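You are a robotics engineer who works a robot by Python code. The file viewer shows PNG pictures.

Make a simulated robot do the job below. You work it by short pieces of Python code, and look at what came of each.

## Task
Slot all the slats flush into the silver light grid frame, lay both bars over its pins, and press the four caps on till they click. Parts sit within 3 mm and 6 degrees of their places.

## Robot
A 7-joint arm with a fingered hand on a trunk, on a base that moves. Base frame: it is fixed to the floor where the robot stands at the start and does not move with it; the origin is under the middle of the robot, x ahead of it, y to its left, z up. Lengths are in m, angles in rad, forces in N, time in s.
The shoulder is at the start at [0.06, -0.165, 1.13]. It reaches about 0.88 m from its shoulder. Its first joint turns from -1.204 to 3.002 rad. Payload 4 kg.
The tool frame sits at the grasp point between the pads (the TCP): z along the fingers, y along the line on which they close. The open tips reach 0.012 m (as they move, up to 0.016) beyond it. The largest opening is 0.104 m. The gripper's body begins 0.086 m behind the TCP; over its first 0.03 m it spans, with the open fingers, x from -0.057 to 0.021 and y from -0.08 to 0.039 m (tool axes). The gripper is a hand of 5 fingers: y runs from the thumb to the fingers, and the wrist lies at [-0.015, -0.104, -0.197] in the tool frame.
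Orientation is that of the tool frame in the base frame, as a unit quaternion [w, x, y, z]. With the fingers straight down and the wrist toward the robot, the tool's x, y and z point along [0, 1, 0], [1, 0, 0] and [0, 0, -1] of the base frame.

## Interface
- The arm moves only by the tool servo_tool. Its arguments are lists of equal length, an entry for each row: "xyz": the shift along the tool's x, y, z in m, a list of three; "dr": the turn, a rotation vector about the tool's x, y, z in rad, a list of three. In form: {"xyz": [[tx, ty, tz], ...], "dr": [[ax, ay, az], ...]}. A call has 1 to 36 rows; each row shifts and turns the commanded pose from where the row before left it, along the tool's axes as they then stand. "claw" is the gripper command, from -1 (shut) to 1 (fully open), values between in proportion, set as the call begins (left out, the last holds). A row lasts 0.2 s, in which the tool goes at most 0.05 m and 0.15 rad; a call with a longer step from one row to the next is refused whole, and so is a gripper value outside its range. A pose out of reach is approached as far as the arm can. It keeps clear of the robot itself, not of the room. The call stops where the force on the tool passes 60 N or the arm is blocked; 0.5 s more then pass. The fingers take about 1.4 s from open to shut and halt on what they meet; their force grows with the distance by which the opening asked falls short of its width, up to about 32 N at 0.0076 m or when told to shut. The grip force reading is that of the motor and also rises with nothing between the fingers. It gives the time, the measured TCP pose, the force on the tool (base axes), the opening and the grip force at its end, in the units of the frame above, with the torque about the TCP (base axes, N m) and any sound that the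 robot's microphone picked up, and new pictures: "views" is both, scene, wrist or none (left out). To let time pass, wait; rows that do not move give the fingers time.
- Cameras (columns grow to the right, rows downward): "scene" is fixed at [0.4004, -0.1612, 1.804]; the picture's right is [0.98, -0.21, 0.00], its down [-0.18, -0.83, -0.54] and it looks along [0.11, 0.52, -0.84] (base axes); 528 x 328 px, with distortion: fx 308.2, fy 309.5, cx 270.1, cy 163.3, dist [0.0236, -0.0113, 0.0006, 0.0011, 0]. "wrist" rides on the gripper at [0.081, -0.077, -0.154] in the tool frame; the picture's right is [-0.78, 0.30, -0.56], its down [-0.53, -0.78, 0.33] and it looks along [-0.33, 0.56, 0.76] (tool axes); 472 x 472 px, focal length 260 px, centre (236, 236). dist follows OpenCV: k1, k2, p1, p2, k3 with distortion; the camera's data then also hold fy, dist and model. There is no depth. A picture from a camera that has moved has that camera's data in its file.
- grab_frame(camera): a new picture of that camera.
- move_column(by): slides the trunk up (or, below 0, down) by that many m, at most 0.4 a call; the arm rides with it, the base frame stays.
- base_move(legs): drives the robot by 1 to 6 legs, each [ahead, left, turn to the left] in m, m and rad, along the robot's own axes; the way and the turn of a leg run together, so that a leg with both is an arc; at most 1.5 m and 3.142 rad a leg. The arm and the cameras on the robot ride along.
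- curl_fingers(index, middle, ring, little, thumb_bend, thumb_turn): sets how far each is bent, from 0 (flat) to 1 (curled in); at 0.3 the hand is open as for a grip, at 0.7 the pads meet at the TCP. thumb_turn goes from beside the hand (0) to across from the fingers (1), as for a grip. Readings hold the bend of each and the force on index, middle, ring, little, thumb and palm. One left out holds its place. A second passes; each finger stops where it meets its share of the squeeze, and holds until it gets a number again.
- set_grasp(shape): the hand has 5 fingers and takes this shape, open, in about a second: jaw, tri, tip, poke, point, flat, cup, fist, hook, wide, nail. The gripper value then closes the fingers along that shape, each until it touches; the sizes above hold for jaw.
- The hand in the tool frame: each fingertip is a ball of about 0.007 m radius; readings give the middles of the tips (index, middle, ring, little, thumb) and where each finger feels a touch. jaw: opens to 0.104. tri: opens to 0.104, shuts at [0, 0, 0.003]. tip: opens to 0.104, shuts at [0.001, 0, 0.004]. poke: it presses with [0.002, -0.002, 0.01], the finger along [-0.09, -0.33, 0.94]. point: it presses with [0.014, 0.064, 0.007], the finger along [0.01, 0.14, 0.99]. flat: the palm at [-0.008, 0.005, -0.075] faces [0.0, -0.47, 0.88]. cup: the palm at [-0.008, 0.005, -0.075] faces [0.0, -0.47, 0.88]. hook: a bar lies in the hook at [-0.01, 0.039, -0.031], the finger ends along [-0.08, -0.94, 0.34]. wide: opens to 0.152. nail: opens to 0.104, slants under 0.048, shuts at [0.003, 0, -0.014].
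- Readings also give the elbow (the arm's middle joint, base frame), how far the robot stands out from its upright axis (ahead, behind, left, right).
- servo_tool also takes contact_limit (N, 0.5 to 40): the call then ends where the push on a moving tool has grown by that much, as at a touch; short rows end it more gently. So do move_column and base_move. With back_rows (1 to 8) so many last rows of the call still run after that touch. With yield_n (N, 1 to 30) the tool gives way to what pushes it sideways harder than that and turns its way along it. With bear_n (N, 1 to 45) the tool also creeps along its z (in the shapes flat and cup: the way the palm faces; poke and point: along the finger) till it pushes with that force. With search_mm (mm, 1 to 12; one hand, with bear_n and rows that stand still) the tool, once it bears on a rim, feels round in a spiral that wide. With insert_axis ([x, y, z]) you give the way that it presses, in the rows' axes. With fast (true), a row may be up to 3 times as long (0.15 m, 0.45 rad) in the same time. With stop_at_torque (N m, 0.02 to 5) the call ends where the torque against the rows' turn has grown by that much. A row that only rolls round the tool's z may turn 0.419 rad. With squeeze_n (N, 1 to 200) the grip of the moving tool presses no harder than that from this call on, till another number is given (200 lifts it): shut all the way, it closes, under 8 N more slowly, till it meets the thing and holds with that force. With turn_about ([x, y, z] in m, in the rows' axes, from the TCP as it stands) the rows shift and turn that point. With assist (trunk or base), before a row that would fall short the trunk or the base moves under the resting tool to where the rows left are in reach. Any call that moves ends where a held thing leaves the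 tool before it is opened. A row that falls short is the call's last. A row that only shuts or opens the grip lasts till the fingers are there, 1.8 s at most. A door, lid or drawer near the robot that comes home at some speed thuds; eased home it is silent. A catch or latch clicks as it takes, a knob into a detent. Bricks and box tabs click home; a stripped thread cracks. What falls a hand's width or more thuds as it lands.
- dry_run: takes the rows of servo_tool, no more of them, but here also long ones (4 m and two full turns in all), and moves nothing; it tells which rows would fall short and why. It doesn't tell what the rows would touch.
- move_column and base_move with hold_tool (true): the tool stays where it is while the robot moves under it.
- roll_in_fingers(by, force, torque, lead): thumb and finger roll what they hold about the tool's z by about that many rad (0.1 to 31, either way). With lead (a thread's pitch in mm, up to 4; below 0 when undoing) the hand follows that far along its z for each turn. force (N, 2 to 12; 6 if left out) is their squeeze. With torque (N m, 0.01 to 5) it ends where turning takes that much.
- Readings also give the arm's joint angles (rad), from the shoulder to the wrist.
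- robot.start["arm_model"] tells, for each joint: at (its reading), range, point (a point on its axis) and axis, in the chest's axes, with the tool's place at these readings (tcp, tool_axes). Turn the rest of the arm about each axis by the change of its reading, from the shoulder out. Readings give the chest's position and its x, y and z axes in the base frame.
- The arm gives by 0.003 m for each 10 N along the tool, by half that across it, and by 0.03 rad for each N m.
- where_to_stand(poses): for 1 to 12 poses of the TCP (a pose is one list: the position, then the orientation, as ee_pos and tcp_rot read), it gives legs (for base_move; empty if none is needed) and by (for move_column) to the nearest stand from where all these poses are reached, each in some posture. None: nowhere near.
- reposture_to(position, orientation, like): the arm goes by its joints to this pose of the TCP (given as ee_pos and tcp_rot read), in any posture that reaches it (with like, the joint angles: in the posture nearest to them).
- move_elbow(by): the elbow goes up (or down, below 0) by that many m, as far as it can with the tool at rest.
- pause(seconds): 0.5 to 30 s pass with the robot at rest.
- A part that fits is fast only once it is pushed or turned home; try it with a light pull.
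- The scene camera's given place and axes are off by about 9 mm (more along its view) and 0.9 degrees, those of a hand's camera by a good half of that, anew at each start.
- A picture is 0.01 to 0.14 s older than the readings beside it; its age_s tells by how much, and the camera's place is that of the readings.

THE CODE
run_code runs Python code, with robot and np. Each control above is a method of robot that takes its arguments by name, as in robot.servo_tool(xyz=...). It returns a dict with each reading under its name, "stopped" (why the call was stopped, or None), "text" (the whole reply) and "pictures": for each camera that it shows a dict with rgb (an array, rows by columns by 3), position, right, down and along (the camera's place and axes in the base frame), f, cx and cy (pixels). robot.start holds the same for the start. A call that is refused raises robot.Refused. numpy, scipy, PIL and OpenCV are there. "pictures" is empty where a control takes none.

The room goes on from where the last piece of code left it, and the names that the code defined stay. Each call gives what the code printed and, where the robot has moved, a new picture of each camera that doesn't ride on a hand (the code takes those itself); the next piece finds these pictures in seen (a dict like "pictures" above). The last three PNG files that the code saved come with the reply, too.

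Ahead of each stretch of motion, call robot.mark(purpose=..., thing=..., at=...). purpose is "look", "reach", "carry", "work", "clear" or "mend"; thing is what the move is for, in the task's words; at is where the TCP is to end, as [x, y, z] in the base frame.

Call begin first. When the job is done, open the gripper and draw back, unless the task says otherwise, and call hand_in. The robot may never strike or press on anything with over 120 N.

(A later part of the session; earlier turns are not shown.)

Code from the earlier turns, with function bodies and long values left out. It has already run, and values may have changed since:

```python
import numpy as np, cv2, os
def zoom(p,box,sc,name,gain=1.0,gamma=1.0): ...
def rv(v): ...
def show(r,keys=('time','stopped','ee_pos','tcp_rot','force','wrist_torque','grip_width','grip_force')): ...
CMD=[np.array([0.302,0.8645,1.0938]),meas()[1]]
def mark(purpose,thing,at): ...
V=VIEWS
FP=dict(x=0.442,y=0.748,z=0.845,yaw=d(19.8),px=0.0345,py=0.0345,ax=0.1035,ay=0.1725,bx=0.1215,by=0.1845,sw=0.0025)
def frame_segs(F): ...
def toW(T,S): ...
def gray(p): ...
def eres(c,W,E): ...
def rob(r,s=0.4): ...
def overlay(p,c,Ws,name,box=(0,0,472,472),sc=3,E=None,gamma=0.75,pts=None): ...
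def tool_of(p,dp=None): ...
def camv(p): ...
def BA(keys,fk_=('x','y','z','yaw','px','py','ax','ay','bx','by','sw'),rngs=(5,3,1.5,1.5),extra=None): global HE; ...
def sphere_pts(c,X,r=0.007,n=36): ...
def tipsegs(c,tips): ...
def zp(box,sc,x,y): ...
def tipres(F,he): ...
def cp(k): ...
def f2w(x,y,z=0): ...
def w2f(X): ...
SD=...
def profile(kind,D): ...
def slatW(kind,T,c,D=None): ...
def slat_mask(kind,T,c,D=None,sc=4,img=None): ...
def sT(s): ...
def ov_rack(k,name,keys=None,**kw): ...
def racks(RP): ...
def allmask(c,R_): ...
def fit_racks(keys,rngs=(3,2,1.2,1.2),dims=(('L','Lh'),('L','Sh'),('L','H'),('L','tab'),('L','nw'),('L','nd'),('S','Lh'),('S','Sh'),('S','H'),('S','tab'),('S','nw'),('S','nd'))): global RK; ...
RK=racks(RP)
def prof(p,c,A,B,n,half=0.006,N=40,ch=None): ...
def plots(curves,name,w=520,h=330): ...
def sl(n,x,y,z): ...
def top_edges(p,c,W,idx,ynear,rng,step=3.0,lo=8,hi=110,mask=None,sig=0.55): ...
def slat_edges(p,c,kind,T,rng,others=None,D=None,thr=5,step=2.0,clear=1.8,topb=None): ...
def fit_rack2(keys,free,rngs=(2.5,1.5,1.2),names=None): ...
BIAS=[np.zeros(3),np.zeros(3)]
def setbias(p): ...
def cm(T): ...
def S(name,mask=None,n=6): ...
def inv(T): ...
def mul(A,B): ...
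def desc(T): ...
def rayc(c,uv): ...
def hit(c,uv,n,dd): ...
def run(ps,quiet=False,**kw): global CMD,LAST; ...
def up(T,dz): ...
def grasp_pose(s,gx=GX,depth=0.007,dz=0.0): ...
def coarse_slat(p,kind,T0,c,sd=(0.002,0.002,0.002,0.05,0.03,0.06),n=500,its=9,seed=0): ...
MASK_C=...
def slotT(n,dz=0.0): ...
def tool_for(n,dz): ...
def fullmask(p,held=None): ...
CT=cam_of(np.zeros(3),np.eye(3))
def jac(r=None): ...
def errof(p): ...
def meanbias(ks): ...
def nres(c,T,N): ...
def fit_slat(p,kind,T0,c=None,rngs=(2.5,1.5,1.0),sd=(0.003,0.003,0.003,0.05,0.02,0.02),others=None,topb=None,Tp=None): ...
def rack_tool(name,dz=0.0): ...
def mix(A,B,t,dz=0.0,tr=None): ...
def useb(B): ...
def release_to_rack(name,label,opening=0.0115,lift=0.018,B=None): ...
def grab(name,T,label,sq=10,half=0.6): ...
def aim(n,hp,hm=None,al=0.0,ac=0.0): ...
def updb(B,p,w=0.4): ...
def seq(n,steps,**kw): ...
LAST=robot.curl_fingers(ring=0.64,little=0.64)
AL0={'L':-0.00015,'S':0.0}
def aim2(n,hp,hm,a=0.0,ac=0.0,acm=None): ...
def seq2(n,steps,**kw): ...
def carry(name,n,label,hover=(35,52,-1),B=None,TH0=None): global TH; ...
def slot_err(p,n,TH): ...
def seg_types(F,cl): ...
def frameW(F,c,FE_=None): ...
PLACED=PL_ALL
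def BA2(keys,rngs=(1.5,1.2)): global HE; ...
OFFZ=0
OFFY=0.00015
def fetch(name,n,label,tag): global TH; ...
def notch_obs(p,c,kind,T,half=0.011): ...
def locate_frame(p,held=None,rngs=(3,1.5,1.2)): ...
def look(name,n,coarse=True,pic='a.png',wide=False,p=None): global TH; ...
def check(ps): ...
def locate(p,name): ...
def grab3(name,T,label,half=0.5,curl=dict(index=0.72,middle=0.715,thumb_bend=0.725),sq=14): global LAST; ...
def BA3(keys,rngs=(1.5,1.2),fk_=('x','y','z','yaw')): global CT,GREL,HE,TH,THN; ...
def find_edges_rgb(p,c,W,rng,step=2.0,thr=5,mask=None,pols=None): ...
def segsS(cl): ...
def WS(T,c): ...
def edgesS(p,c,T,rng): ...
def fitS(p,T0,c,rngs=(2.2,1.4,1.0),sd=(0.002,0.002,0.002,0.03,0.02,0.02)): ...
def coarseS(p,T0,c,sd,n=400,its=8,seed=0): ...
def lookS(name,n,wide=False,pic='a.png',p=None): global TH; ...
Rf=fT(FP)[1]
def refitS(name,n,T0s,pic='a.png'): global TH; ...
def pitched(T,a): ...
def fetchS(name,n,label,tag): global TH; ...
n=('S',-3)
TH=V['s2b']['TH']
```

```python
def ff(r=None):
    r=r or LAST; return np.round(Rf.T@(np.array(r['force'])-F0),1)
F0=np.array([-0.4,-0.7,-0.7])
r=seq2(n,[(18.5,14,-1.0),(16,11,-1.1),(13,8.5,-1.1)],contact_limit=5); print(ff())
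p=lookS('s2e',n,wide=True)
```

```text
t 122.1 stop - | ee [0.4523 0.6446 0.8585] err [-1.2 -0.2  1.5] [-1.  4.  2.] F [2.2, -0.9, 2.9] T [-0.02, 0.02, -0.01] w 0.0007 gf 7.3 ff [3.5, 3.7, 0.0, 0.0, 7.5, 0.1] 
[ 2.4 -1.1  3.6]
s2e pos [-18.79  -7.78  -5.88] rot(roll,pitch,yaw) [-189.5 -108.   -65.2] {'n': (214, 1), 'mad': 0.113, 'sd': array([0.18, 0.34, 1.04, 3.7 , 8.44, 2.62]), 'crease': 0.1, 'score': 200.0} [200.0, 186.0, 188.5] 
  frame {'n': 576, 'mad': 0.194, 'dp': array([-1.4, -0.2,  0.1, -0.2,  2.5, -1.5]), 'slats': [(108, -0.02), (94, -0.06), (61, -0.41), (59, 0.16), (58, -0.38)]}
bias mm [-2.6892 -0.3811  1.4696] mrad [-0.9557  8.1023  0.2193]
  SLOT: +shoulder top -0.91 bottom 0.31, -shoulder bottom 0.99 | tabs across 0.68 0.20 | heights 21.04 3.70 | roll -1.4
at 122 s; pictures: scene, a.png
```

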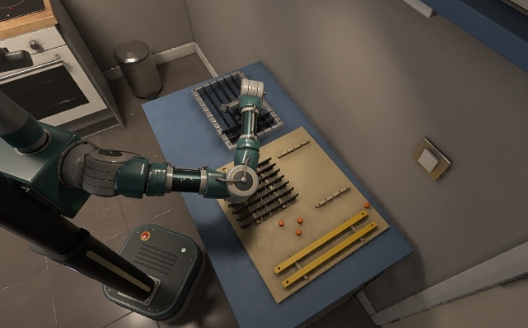

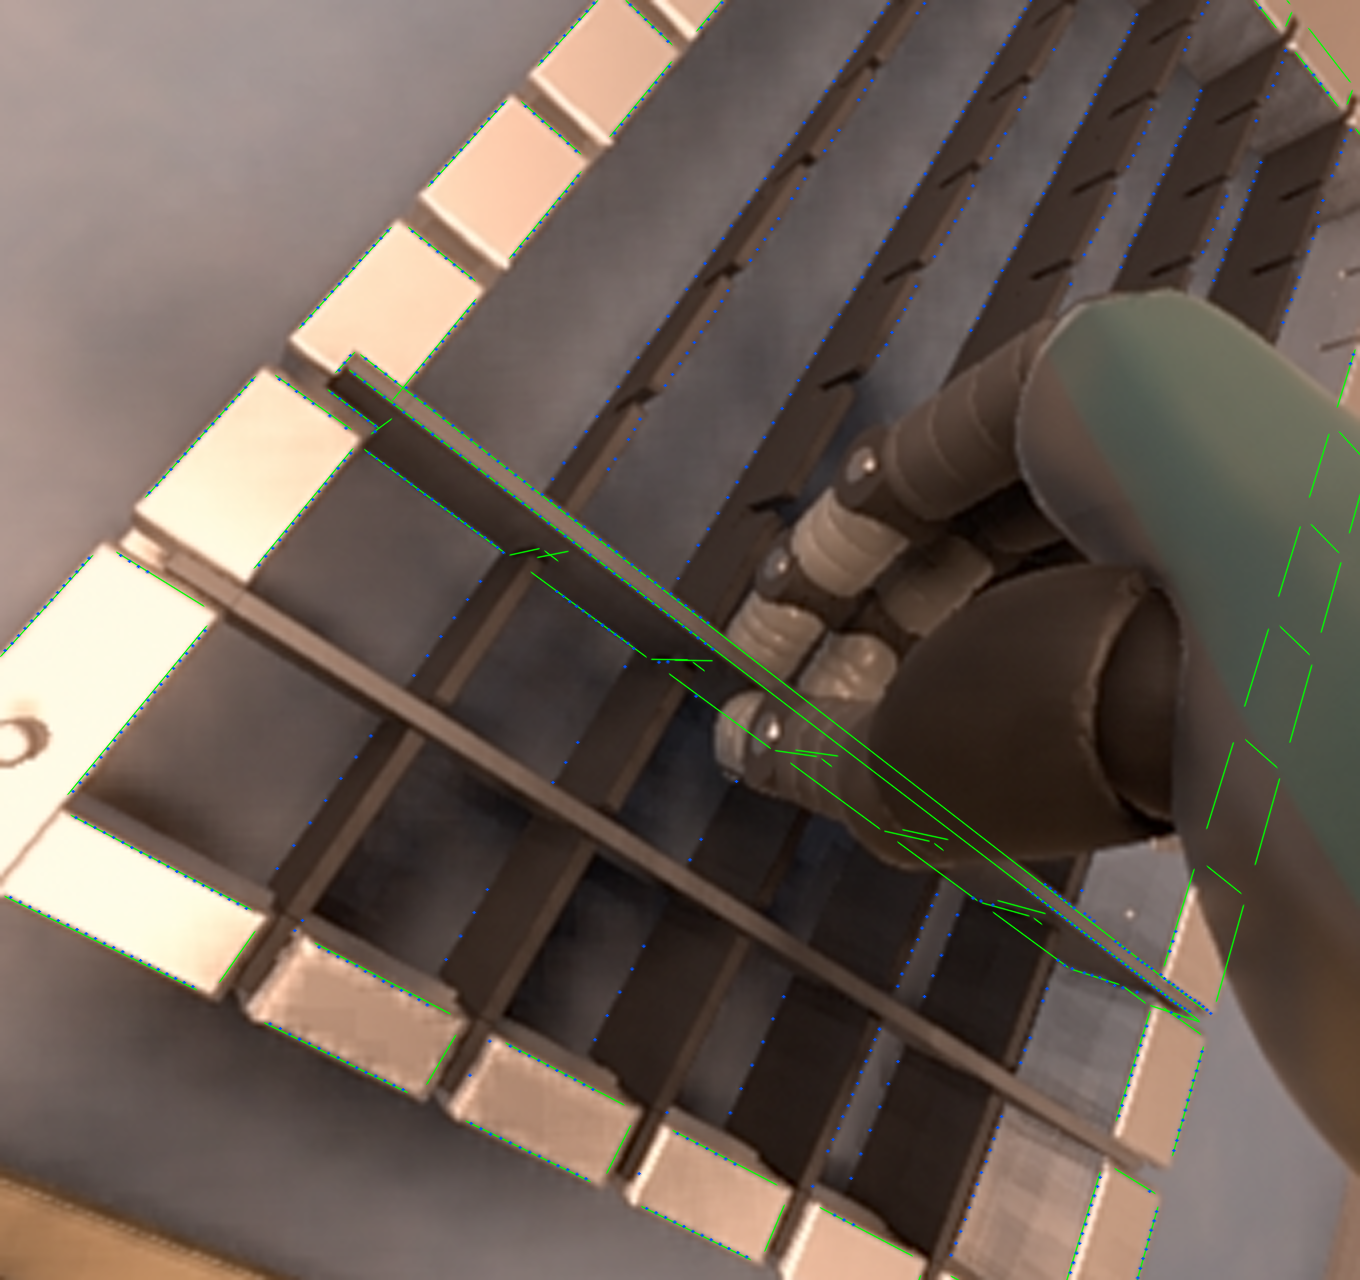

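```python
print(LAST['text'][:900])
T=mul(inv(slotT(n)),tool_of(p))
for t in LAST['fingertips']: print(np.round((T[0]+T[1]@np.array(t))*1e3,1))
print(SD, AL0, OFFY, OFFZ)
zoom(p,(100,180,240,320),8,'b.png',gamma=0.6)
zoom(p,(260,290,380,390),8,'c.png',gamma=0.6)
```

```text
time: 122.1
ee_pos: [0.4523, 0.6446, 0.8585]
tcp_rot: [0.031, -0.208, 0.974, -0.089]
force: [2.2, -0.9, 2.9]
wrist_torque: [-0.02, 0.02, -0.01]
grip_width: 0.0007
grip_force: 7.3
shape: fingers
bend: [0.71, 0.72, 0.67, 0.66, 0.7, 1.0]
finger forces: [3.5, 3.7, 0.0, 0.0, 7.5, 0.1]
fingertips: [[0.0066, 0.0039, 0.002], [-0.0108, 0.0027, 0.0011], [-0.0267, 0.0127, 0.0002], [-0.0425, 0.0142, -0.0117], [-0.0005, -0.0105, 0.0041]]
touch: [[0.007, -0.0011, 0.0032], [-0.0122, -0.0011, 0.0045], -, -, [-0.0002, -0.004, 0.0025]]
joint angles: [0.763, 1.049, -0.599, 1.583, 1.452, -1.417, -0.653]
elbow: [0.3914, 0.2868, 1.0102]
joints allow a turn about the tool's z of: [1.92, -2.443]
trunk travel left (down, up): [-0.625, 0.285]
robot x, y, heading: [-0.0973, 0.3526, 1.037]
stands out: [0.604, 0.24, 0.24, 0.532]
chest position: [-0.0923, 0.3525, 1.1289]
chest axes: [[0.5111, 0.8595, -0.002], [-0.859
[24.1 -7.4  1.9]
[ 6.7 -7.8  3.4]
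[ -8.4 -19.    2.7]
[-23.7 -23.8  14.4]
[15.9  6.5  2.6]
{'L': {'Lh': np.float64(0.1799913719675013), 'Sh': np.float64(0.169449013569342), 'H': np.float64(0.03019780606951533), 'tab': np.float64(0.014788208096218168), 'nw': np.float64(0.002251964487299033), 'nd': np.float64(0.0158131936442117), 't': np.float64(0.002650927421659613), 'p': 0.03405}, 'S': {'Lh': np.float64(0.11205117864424184), 'Sh': np.float64(0.10144481325904417), 'H': np.float64(0.03007656890451925), 'tab': np.float64(0.01468697290038069), 'nw': np.float64(0.0021985950619122212), 'nd': np.float64(0.01609855733061995), 't': np.float64(0.002650927421659613), 'p': 0.03405}} {'L': 0, 'S': 0.0} 0.00015 0
at 122 s; pictures: b.png, c.png
```

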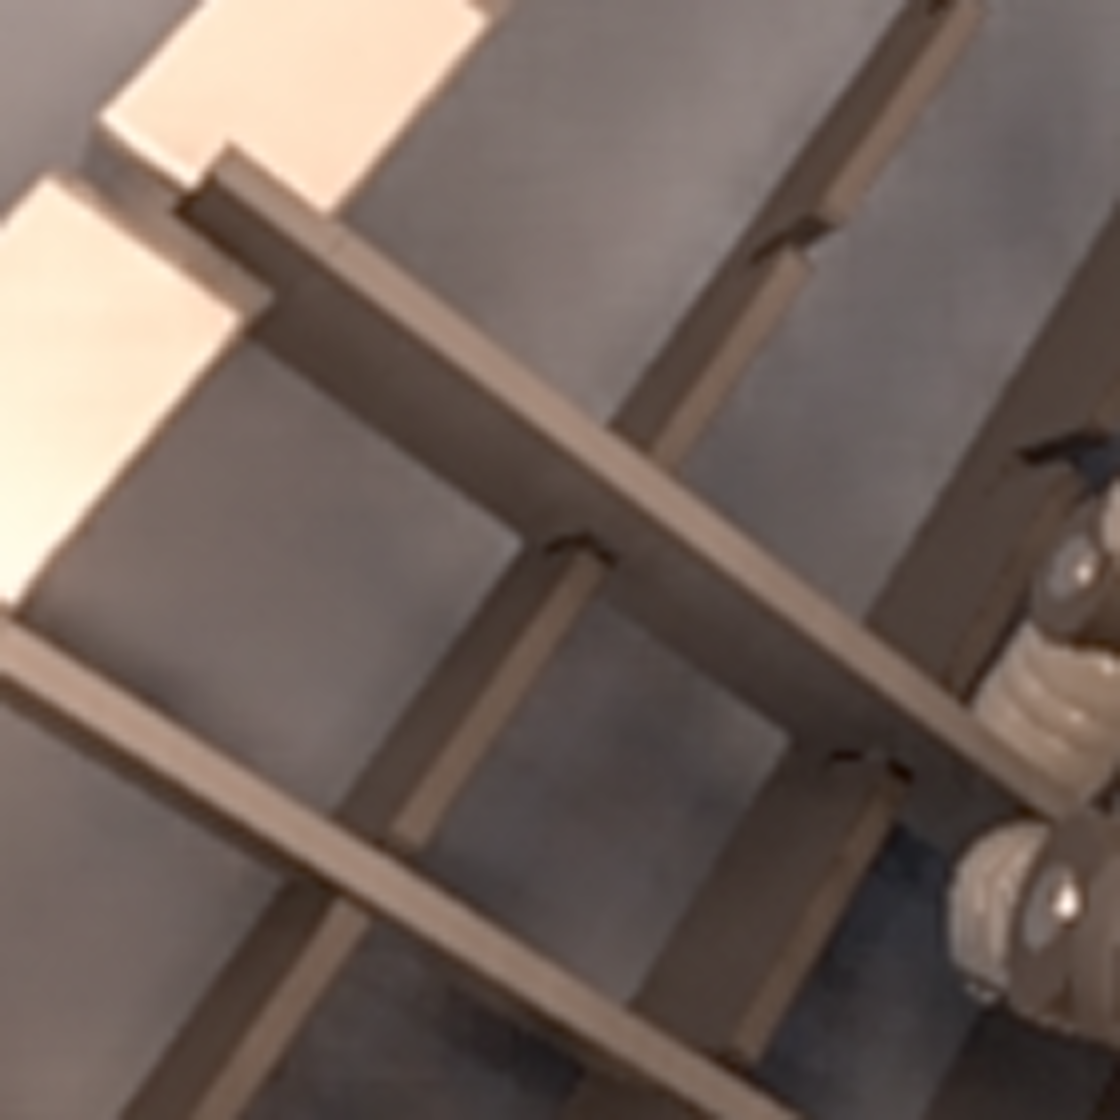

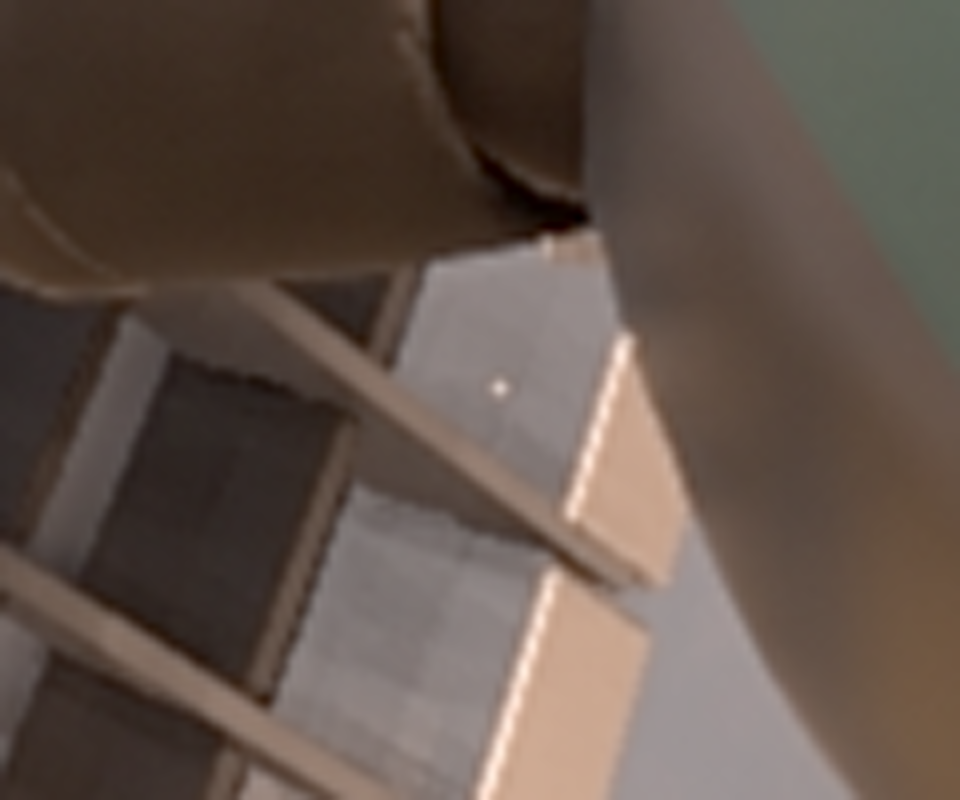

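```python
def shift(T,al=0,ac=0,dz=0,nn=None):
    R=slotT(nn or n)[1]; return (T[0]+R@np.array([al,ac,dz])*1e-3,T[1])
c0=(CMD[0].copy(),CMD[1].copy())
r=run([shift(c0,0,0,-3),shift(c0,0,0,-5.5),shift(c0,0.2,0,-8)],contact_limit=7); print(ff())
p=lookS('s2f',n,wide=True); print(LAST['fingertips'])
```

```text
t 123.2 stop - | ee [0.4523 0.6446 0.8519] err [-1.  -0.2  2.9] [1. 5. 2.] F [1.3, -1.4, 4.1] T [0.04, 0.07, -0.06] w 0.0005 gf 8.4 ff [8.4, 1.1, 0.1, 0.0, 6.2, 0.0] 
[ 1.4 -1.2  4.8]
s2f pos [-18.47  -8.69  -8.04] rot(roll,pitch,yaw) [-202.8  -87.6  -56.7] {'n': (193, 1), 'mad': 0.109, 'sd': array([0.22, 0.37, 1.15, 3.88, 9.24, 2.83]), 'crease': 0.07, 'score': 170.5} [82.5, 130.0, 170.5] 
  frame {'n': 580, 'mad': 0.18, 'dp': array([-0.9, -0.3, -0.2,  0.5,  3. , -1.2]), 'slats': [(106, -0.01), (96, -0.08), (57, -0.32), (58, 0.08), (63, 0.12)]}
bias mm [-2.5925 -0.8218  2.4277] mrad [ 1.4337  8.8312 -0.0842]
  SLOT: +shoulder top -0.48 bottom 0.46, -shoulder bottom 0.87 | tabs across 2.58 -0.18 | heights 14.20 0.96 | roll -17.7
[[0.0066, 0.0039, 0.002], [-0.011, 0.0052, 0.0026], [-0.0267, 0.0127, 0.0002], [-0.0425, 0.0142, -0.0117], [-0.0005, -0.0105, 0.0041]]
at 123 s; pictures: scene, a.png
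```

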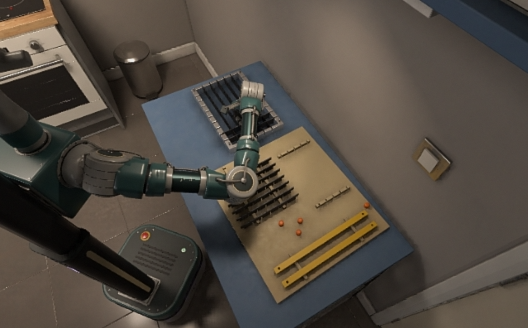

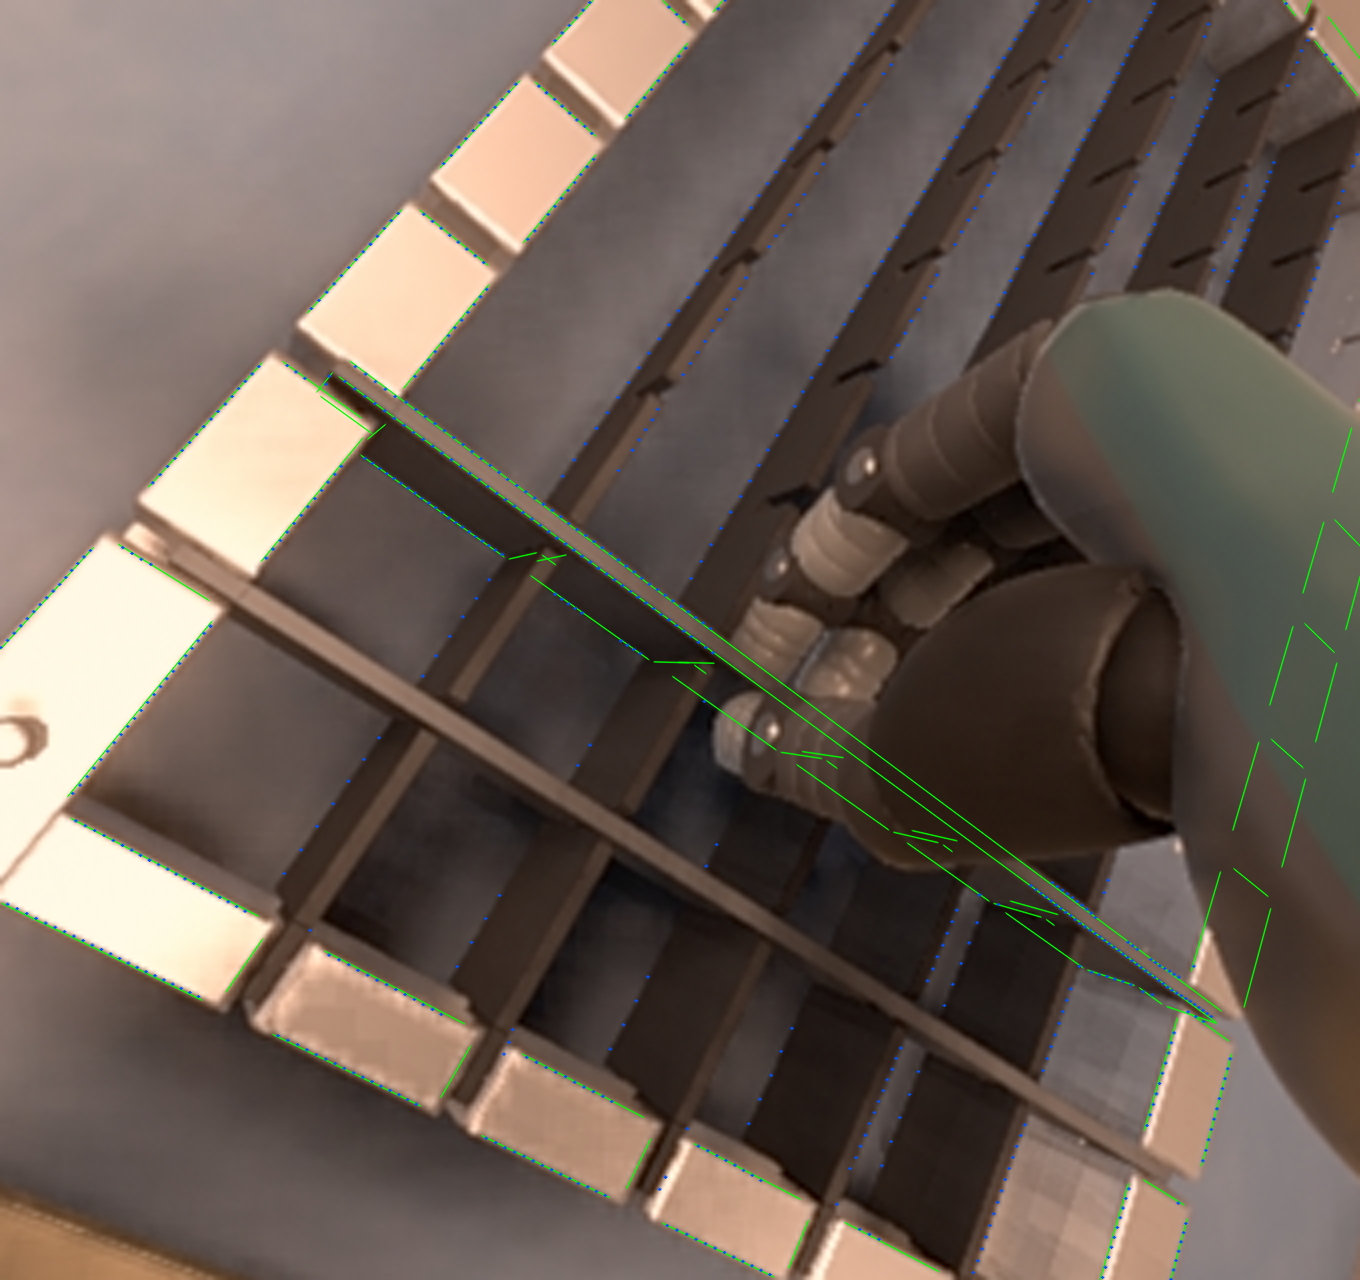

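```python
print(LAST['text'][:620])
zoom(p,(100,180,240,320),8,'b.png',gamma=0.6)
zoom(p,(260,290,380,390),8,'c.png',gamma=0.6)
```

```text
time: 123.2
ee_pos: [0.4523, 0.6446, 0.8519]
tcp_rot: [0.031, -0.208, 0.974, -0.088]
force: [1.3, -1.4, 4.1]
wrist_torque: [0.04, 0.07, -0.06]
grip_width: 0.0005
grip_force: 8.4
shape: fingers
bend: [0.72, 0.71, 0.67, 0.66, 0.7, 1.0]
finger forces: [8.4, 1.1, 0.1, 0.0, 6.2, 0.0]
fingertips: [[0.0066, 0.0039, 0.002], [-0.011, 0.0052, 0.0026], [-0.0267, 0.0127, 0.0002], [-0.0425, 0.0142, -0.0117], [-0.0005, -0.0105, 0.0041]]
touch: [[0.0069, 0.0, 0.0021], [-0.0168, 0.0048, 0.0037], -, -, [0.0005, -0.003, 0.0035]]
joint angles: [0.747, 1.049, -0.599, 1.58, 1.45, -1.398, -0.661]
elbow: [0.3921, 0.2884, 1.0069]
joints
at 123 s; pictures: b.png, c.png
```

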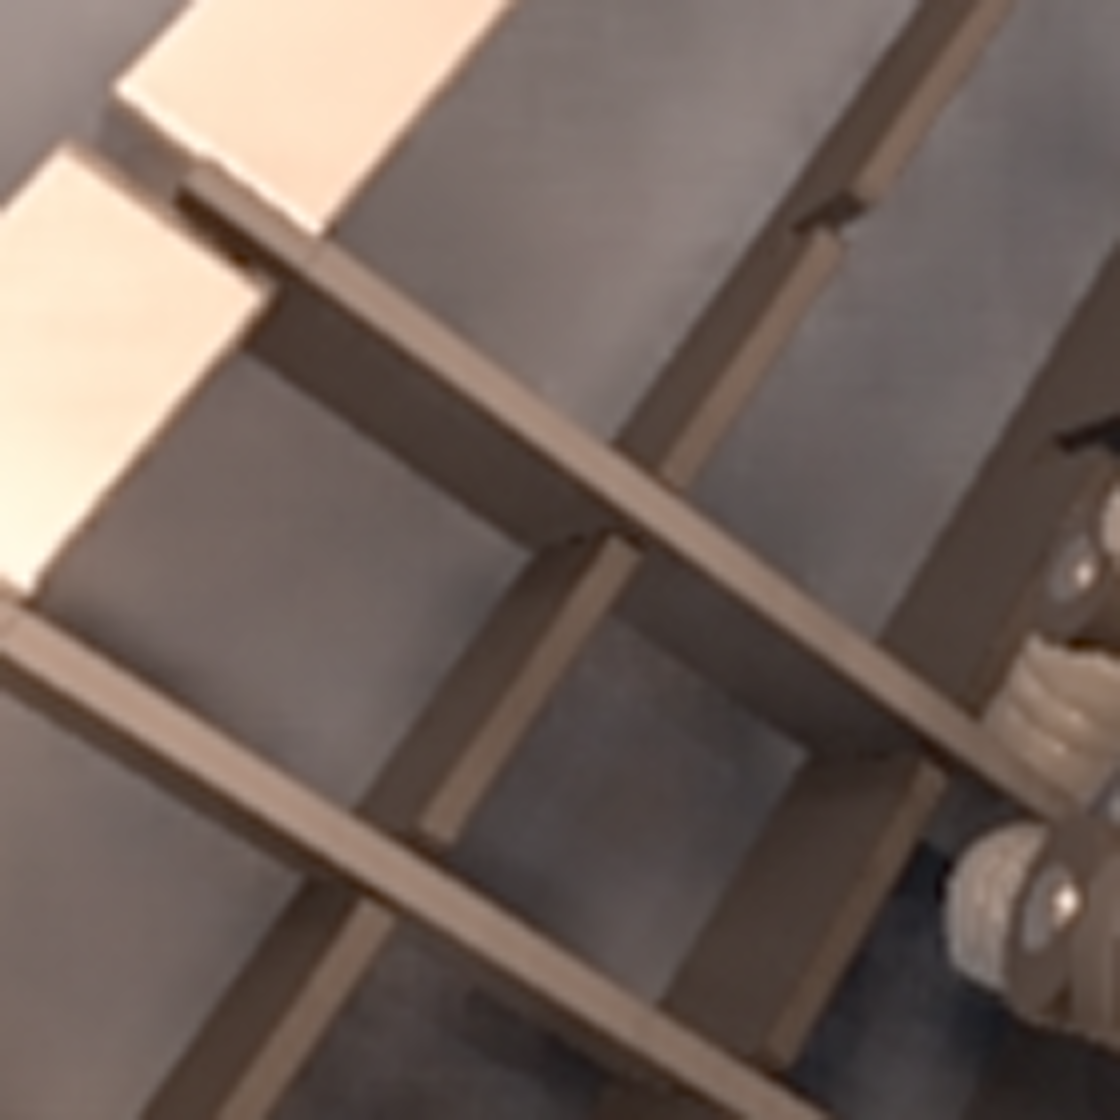

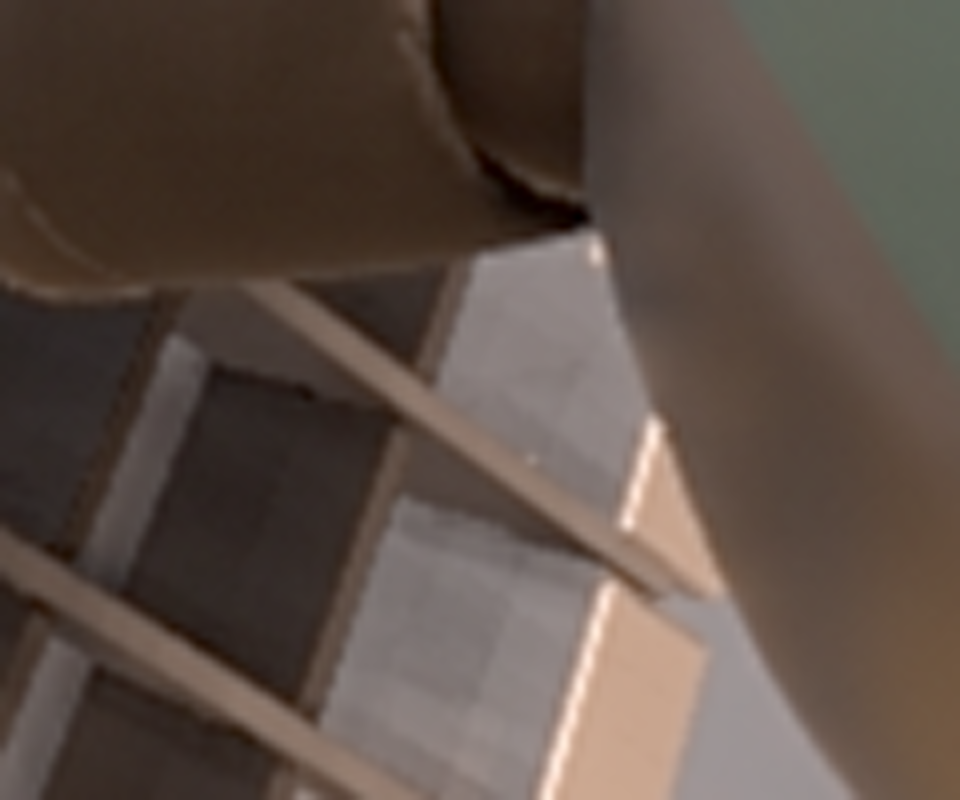

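```python
def slatT(n,hp,hm,a=0,ac=0):
    D=SD[n[0]]; L=D['Sh']+0.005
    return mul(slotT(n),(np.array([a*1e-3,OFFY+ac*1e-3,(hp+hm)/2*1e-3+OFFZ]),rv([0,np.arcsin((hm-hp)*1e-3/(2*L)),0])))
def inslot(p,n,hps,hms,pic='a.png',setth=True):
    """fit a short slat that is known to stand in its slots"""
    global TH
    res=[]; Ti=inv(tool_of(p))
    for hp in hps:
        for hm in hms:
            res.append(fitS(p,mul(Ti,slatT(n,hp,hm)),CT,sd=(0.001,0.0003,0.003,0.012,0.03,0.003)))
    T,E,info=max(res,key=lambda r:r[2]['score']); print(desc(T),info,[r[2]['score'] for r in res]); slot_err(p,n,T)
    if setth: TH=T; p['TH']=T
    if pic: c=camv(p); W,use=frameW(FP,c); overlay(p,c,[WS(mul(tool_of(p),T),c),W[use]],pic,E=E,box=(40,110,380,430),sc=4)
inslot(p,n,(2,5,8,11),(0,2))
```

```text
pos [-17.98  -6.72  -4.41] rot(roll,pitch,yaw) [-190.7  -55.5  -69.5] {'n': (199, 1), 'mad': 0.134, 'sd': array([0.19, 0.2 , 0.65, 2.72, 5.95, 1.81]), 'crease': 0.1, 'score': 163.5} [161.0, 161.0, 162.0, 161.0, 158.5, 160.5, 163.5, 160.5]
  SLOT: +shoulder top -0.31 bottom 0.12, -shoulder bottom 0.20 | tabs across 0.39 -0.15 | heights 6.68 0.55 | roll -7.0
at 123 s; pictures: a.png
```

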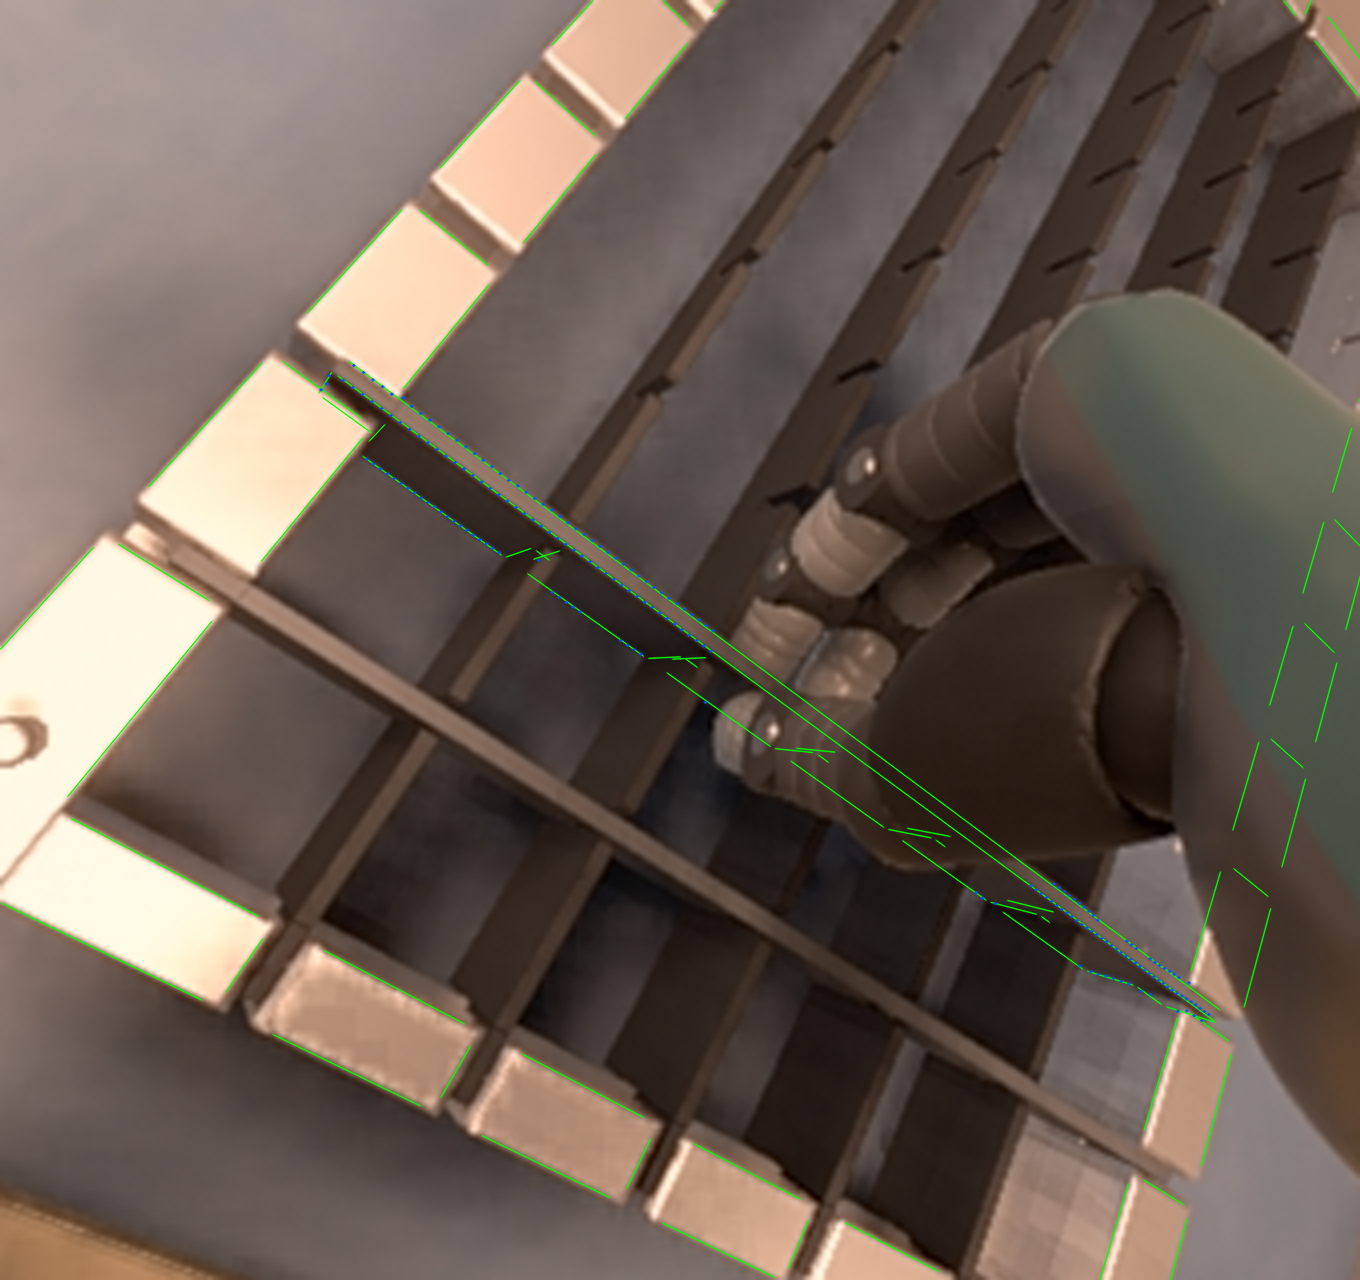

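```python
mark('work','second short slat',aim2(n,0,0)[0])
c0=(CMD[0].copy(),CMD[1].copy())
r=run([shift(c0,0.4,0,-2.2),shift(c0,0.8,0,-4.4)],contact_limit=7); print(ff())
p=S('s2g',MASK_C); print(locate_frame(p,('S',TH))); setbias(p); inslot(p,n,(0,2,5),(0,2)); print(LAST['touch'])
```

```text
t 124.4 stop stopped in row 2: the force on the tool changed by as much as was aske | ee [0.4525 0.645  0.8517] err [-0.9  0.2  2.1] [ 3.  5. -3.] F [1.9, -0.4, 1.3] T [0.03, 0.05, -0.08] w 0.0008 gf 7.4 ff [6.0, 2.4, 0.0, 0.0, 6.2, 0.0] 
[ 2.3 -0.5  2. ]
{'n': 587, 'mad': 0.188, 'dp': array([-1.2, -0.2, -0.4,  1.8,  3.3, -1.5]), 'slats': [(108, -0.03), (97, -0.17), (61, 0.18), (61, 0.1), (64, 0.21)]}
bias mm [-2.5693 -0.386   1.6698] mrad [ 5.8322  8.5231 -5.5458]
pos [-17.54  -6.72  -3.76] rot(roll,pitch,yaw) [-184.8  -50.7  -65.1] {'n': (200, 0), 'mad': 0.137, 'sd': array([0.18, 0.22, 0.68, 2.74, 6.05, 1.82]), 'crease': 0.1, 'score': 169.0} [166.0, 168.0, 167.0, 169.0, 168.0, 166.0]
  SLOT: +shoulder top -0.21 bottom 0.12, -shoulder bottom 0.17 | tabs across 0.21 -0.18 | heights 5.20 0.41 | roll -5.2
[[0.0138, 0.0158, -0.0054], [-0.0106, -0.0028, 0.0016], None, None, [0.0003, -0.0046, 0.0026]]
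at 124 s; pictures: scene, a.png
```

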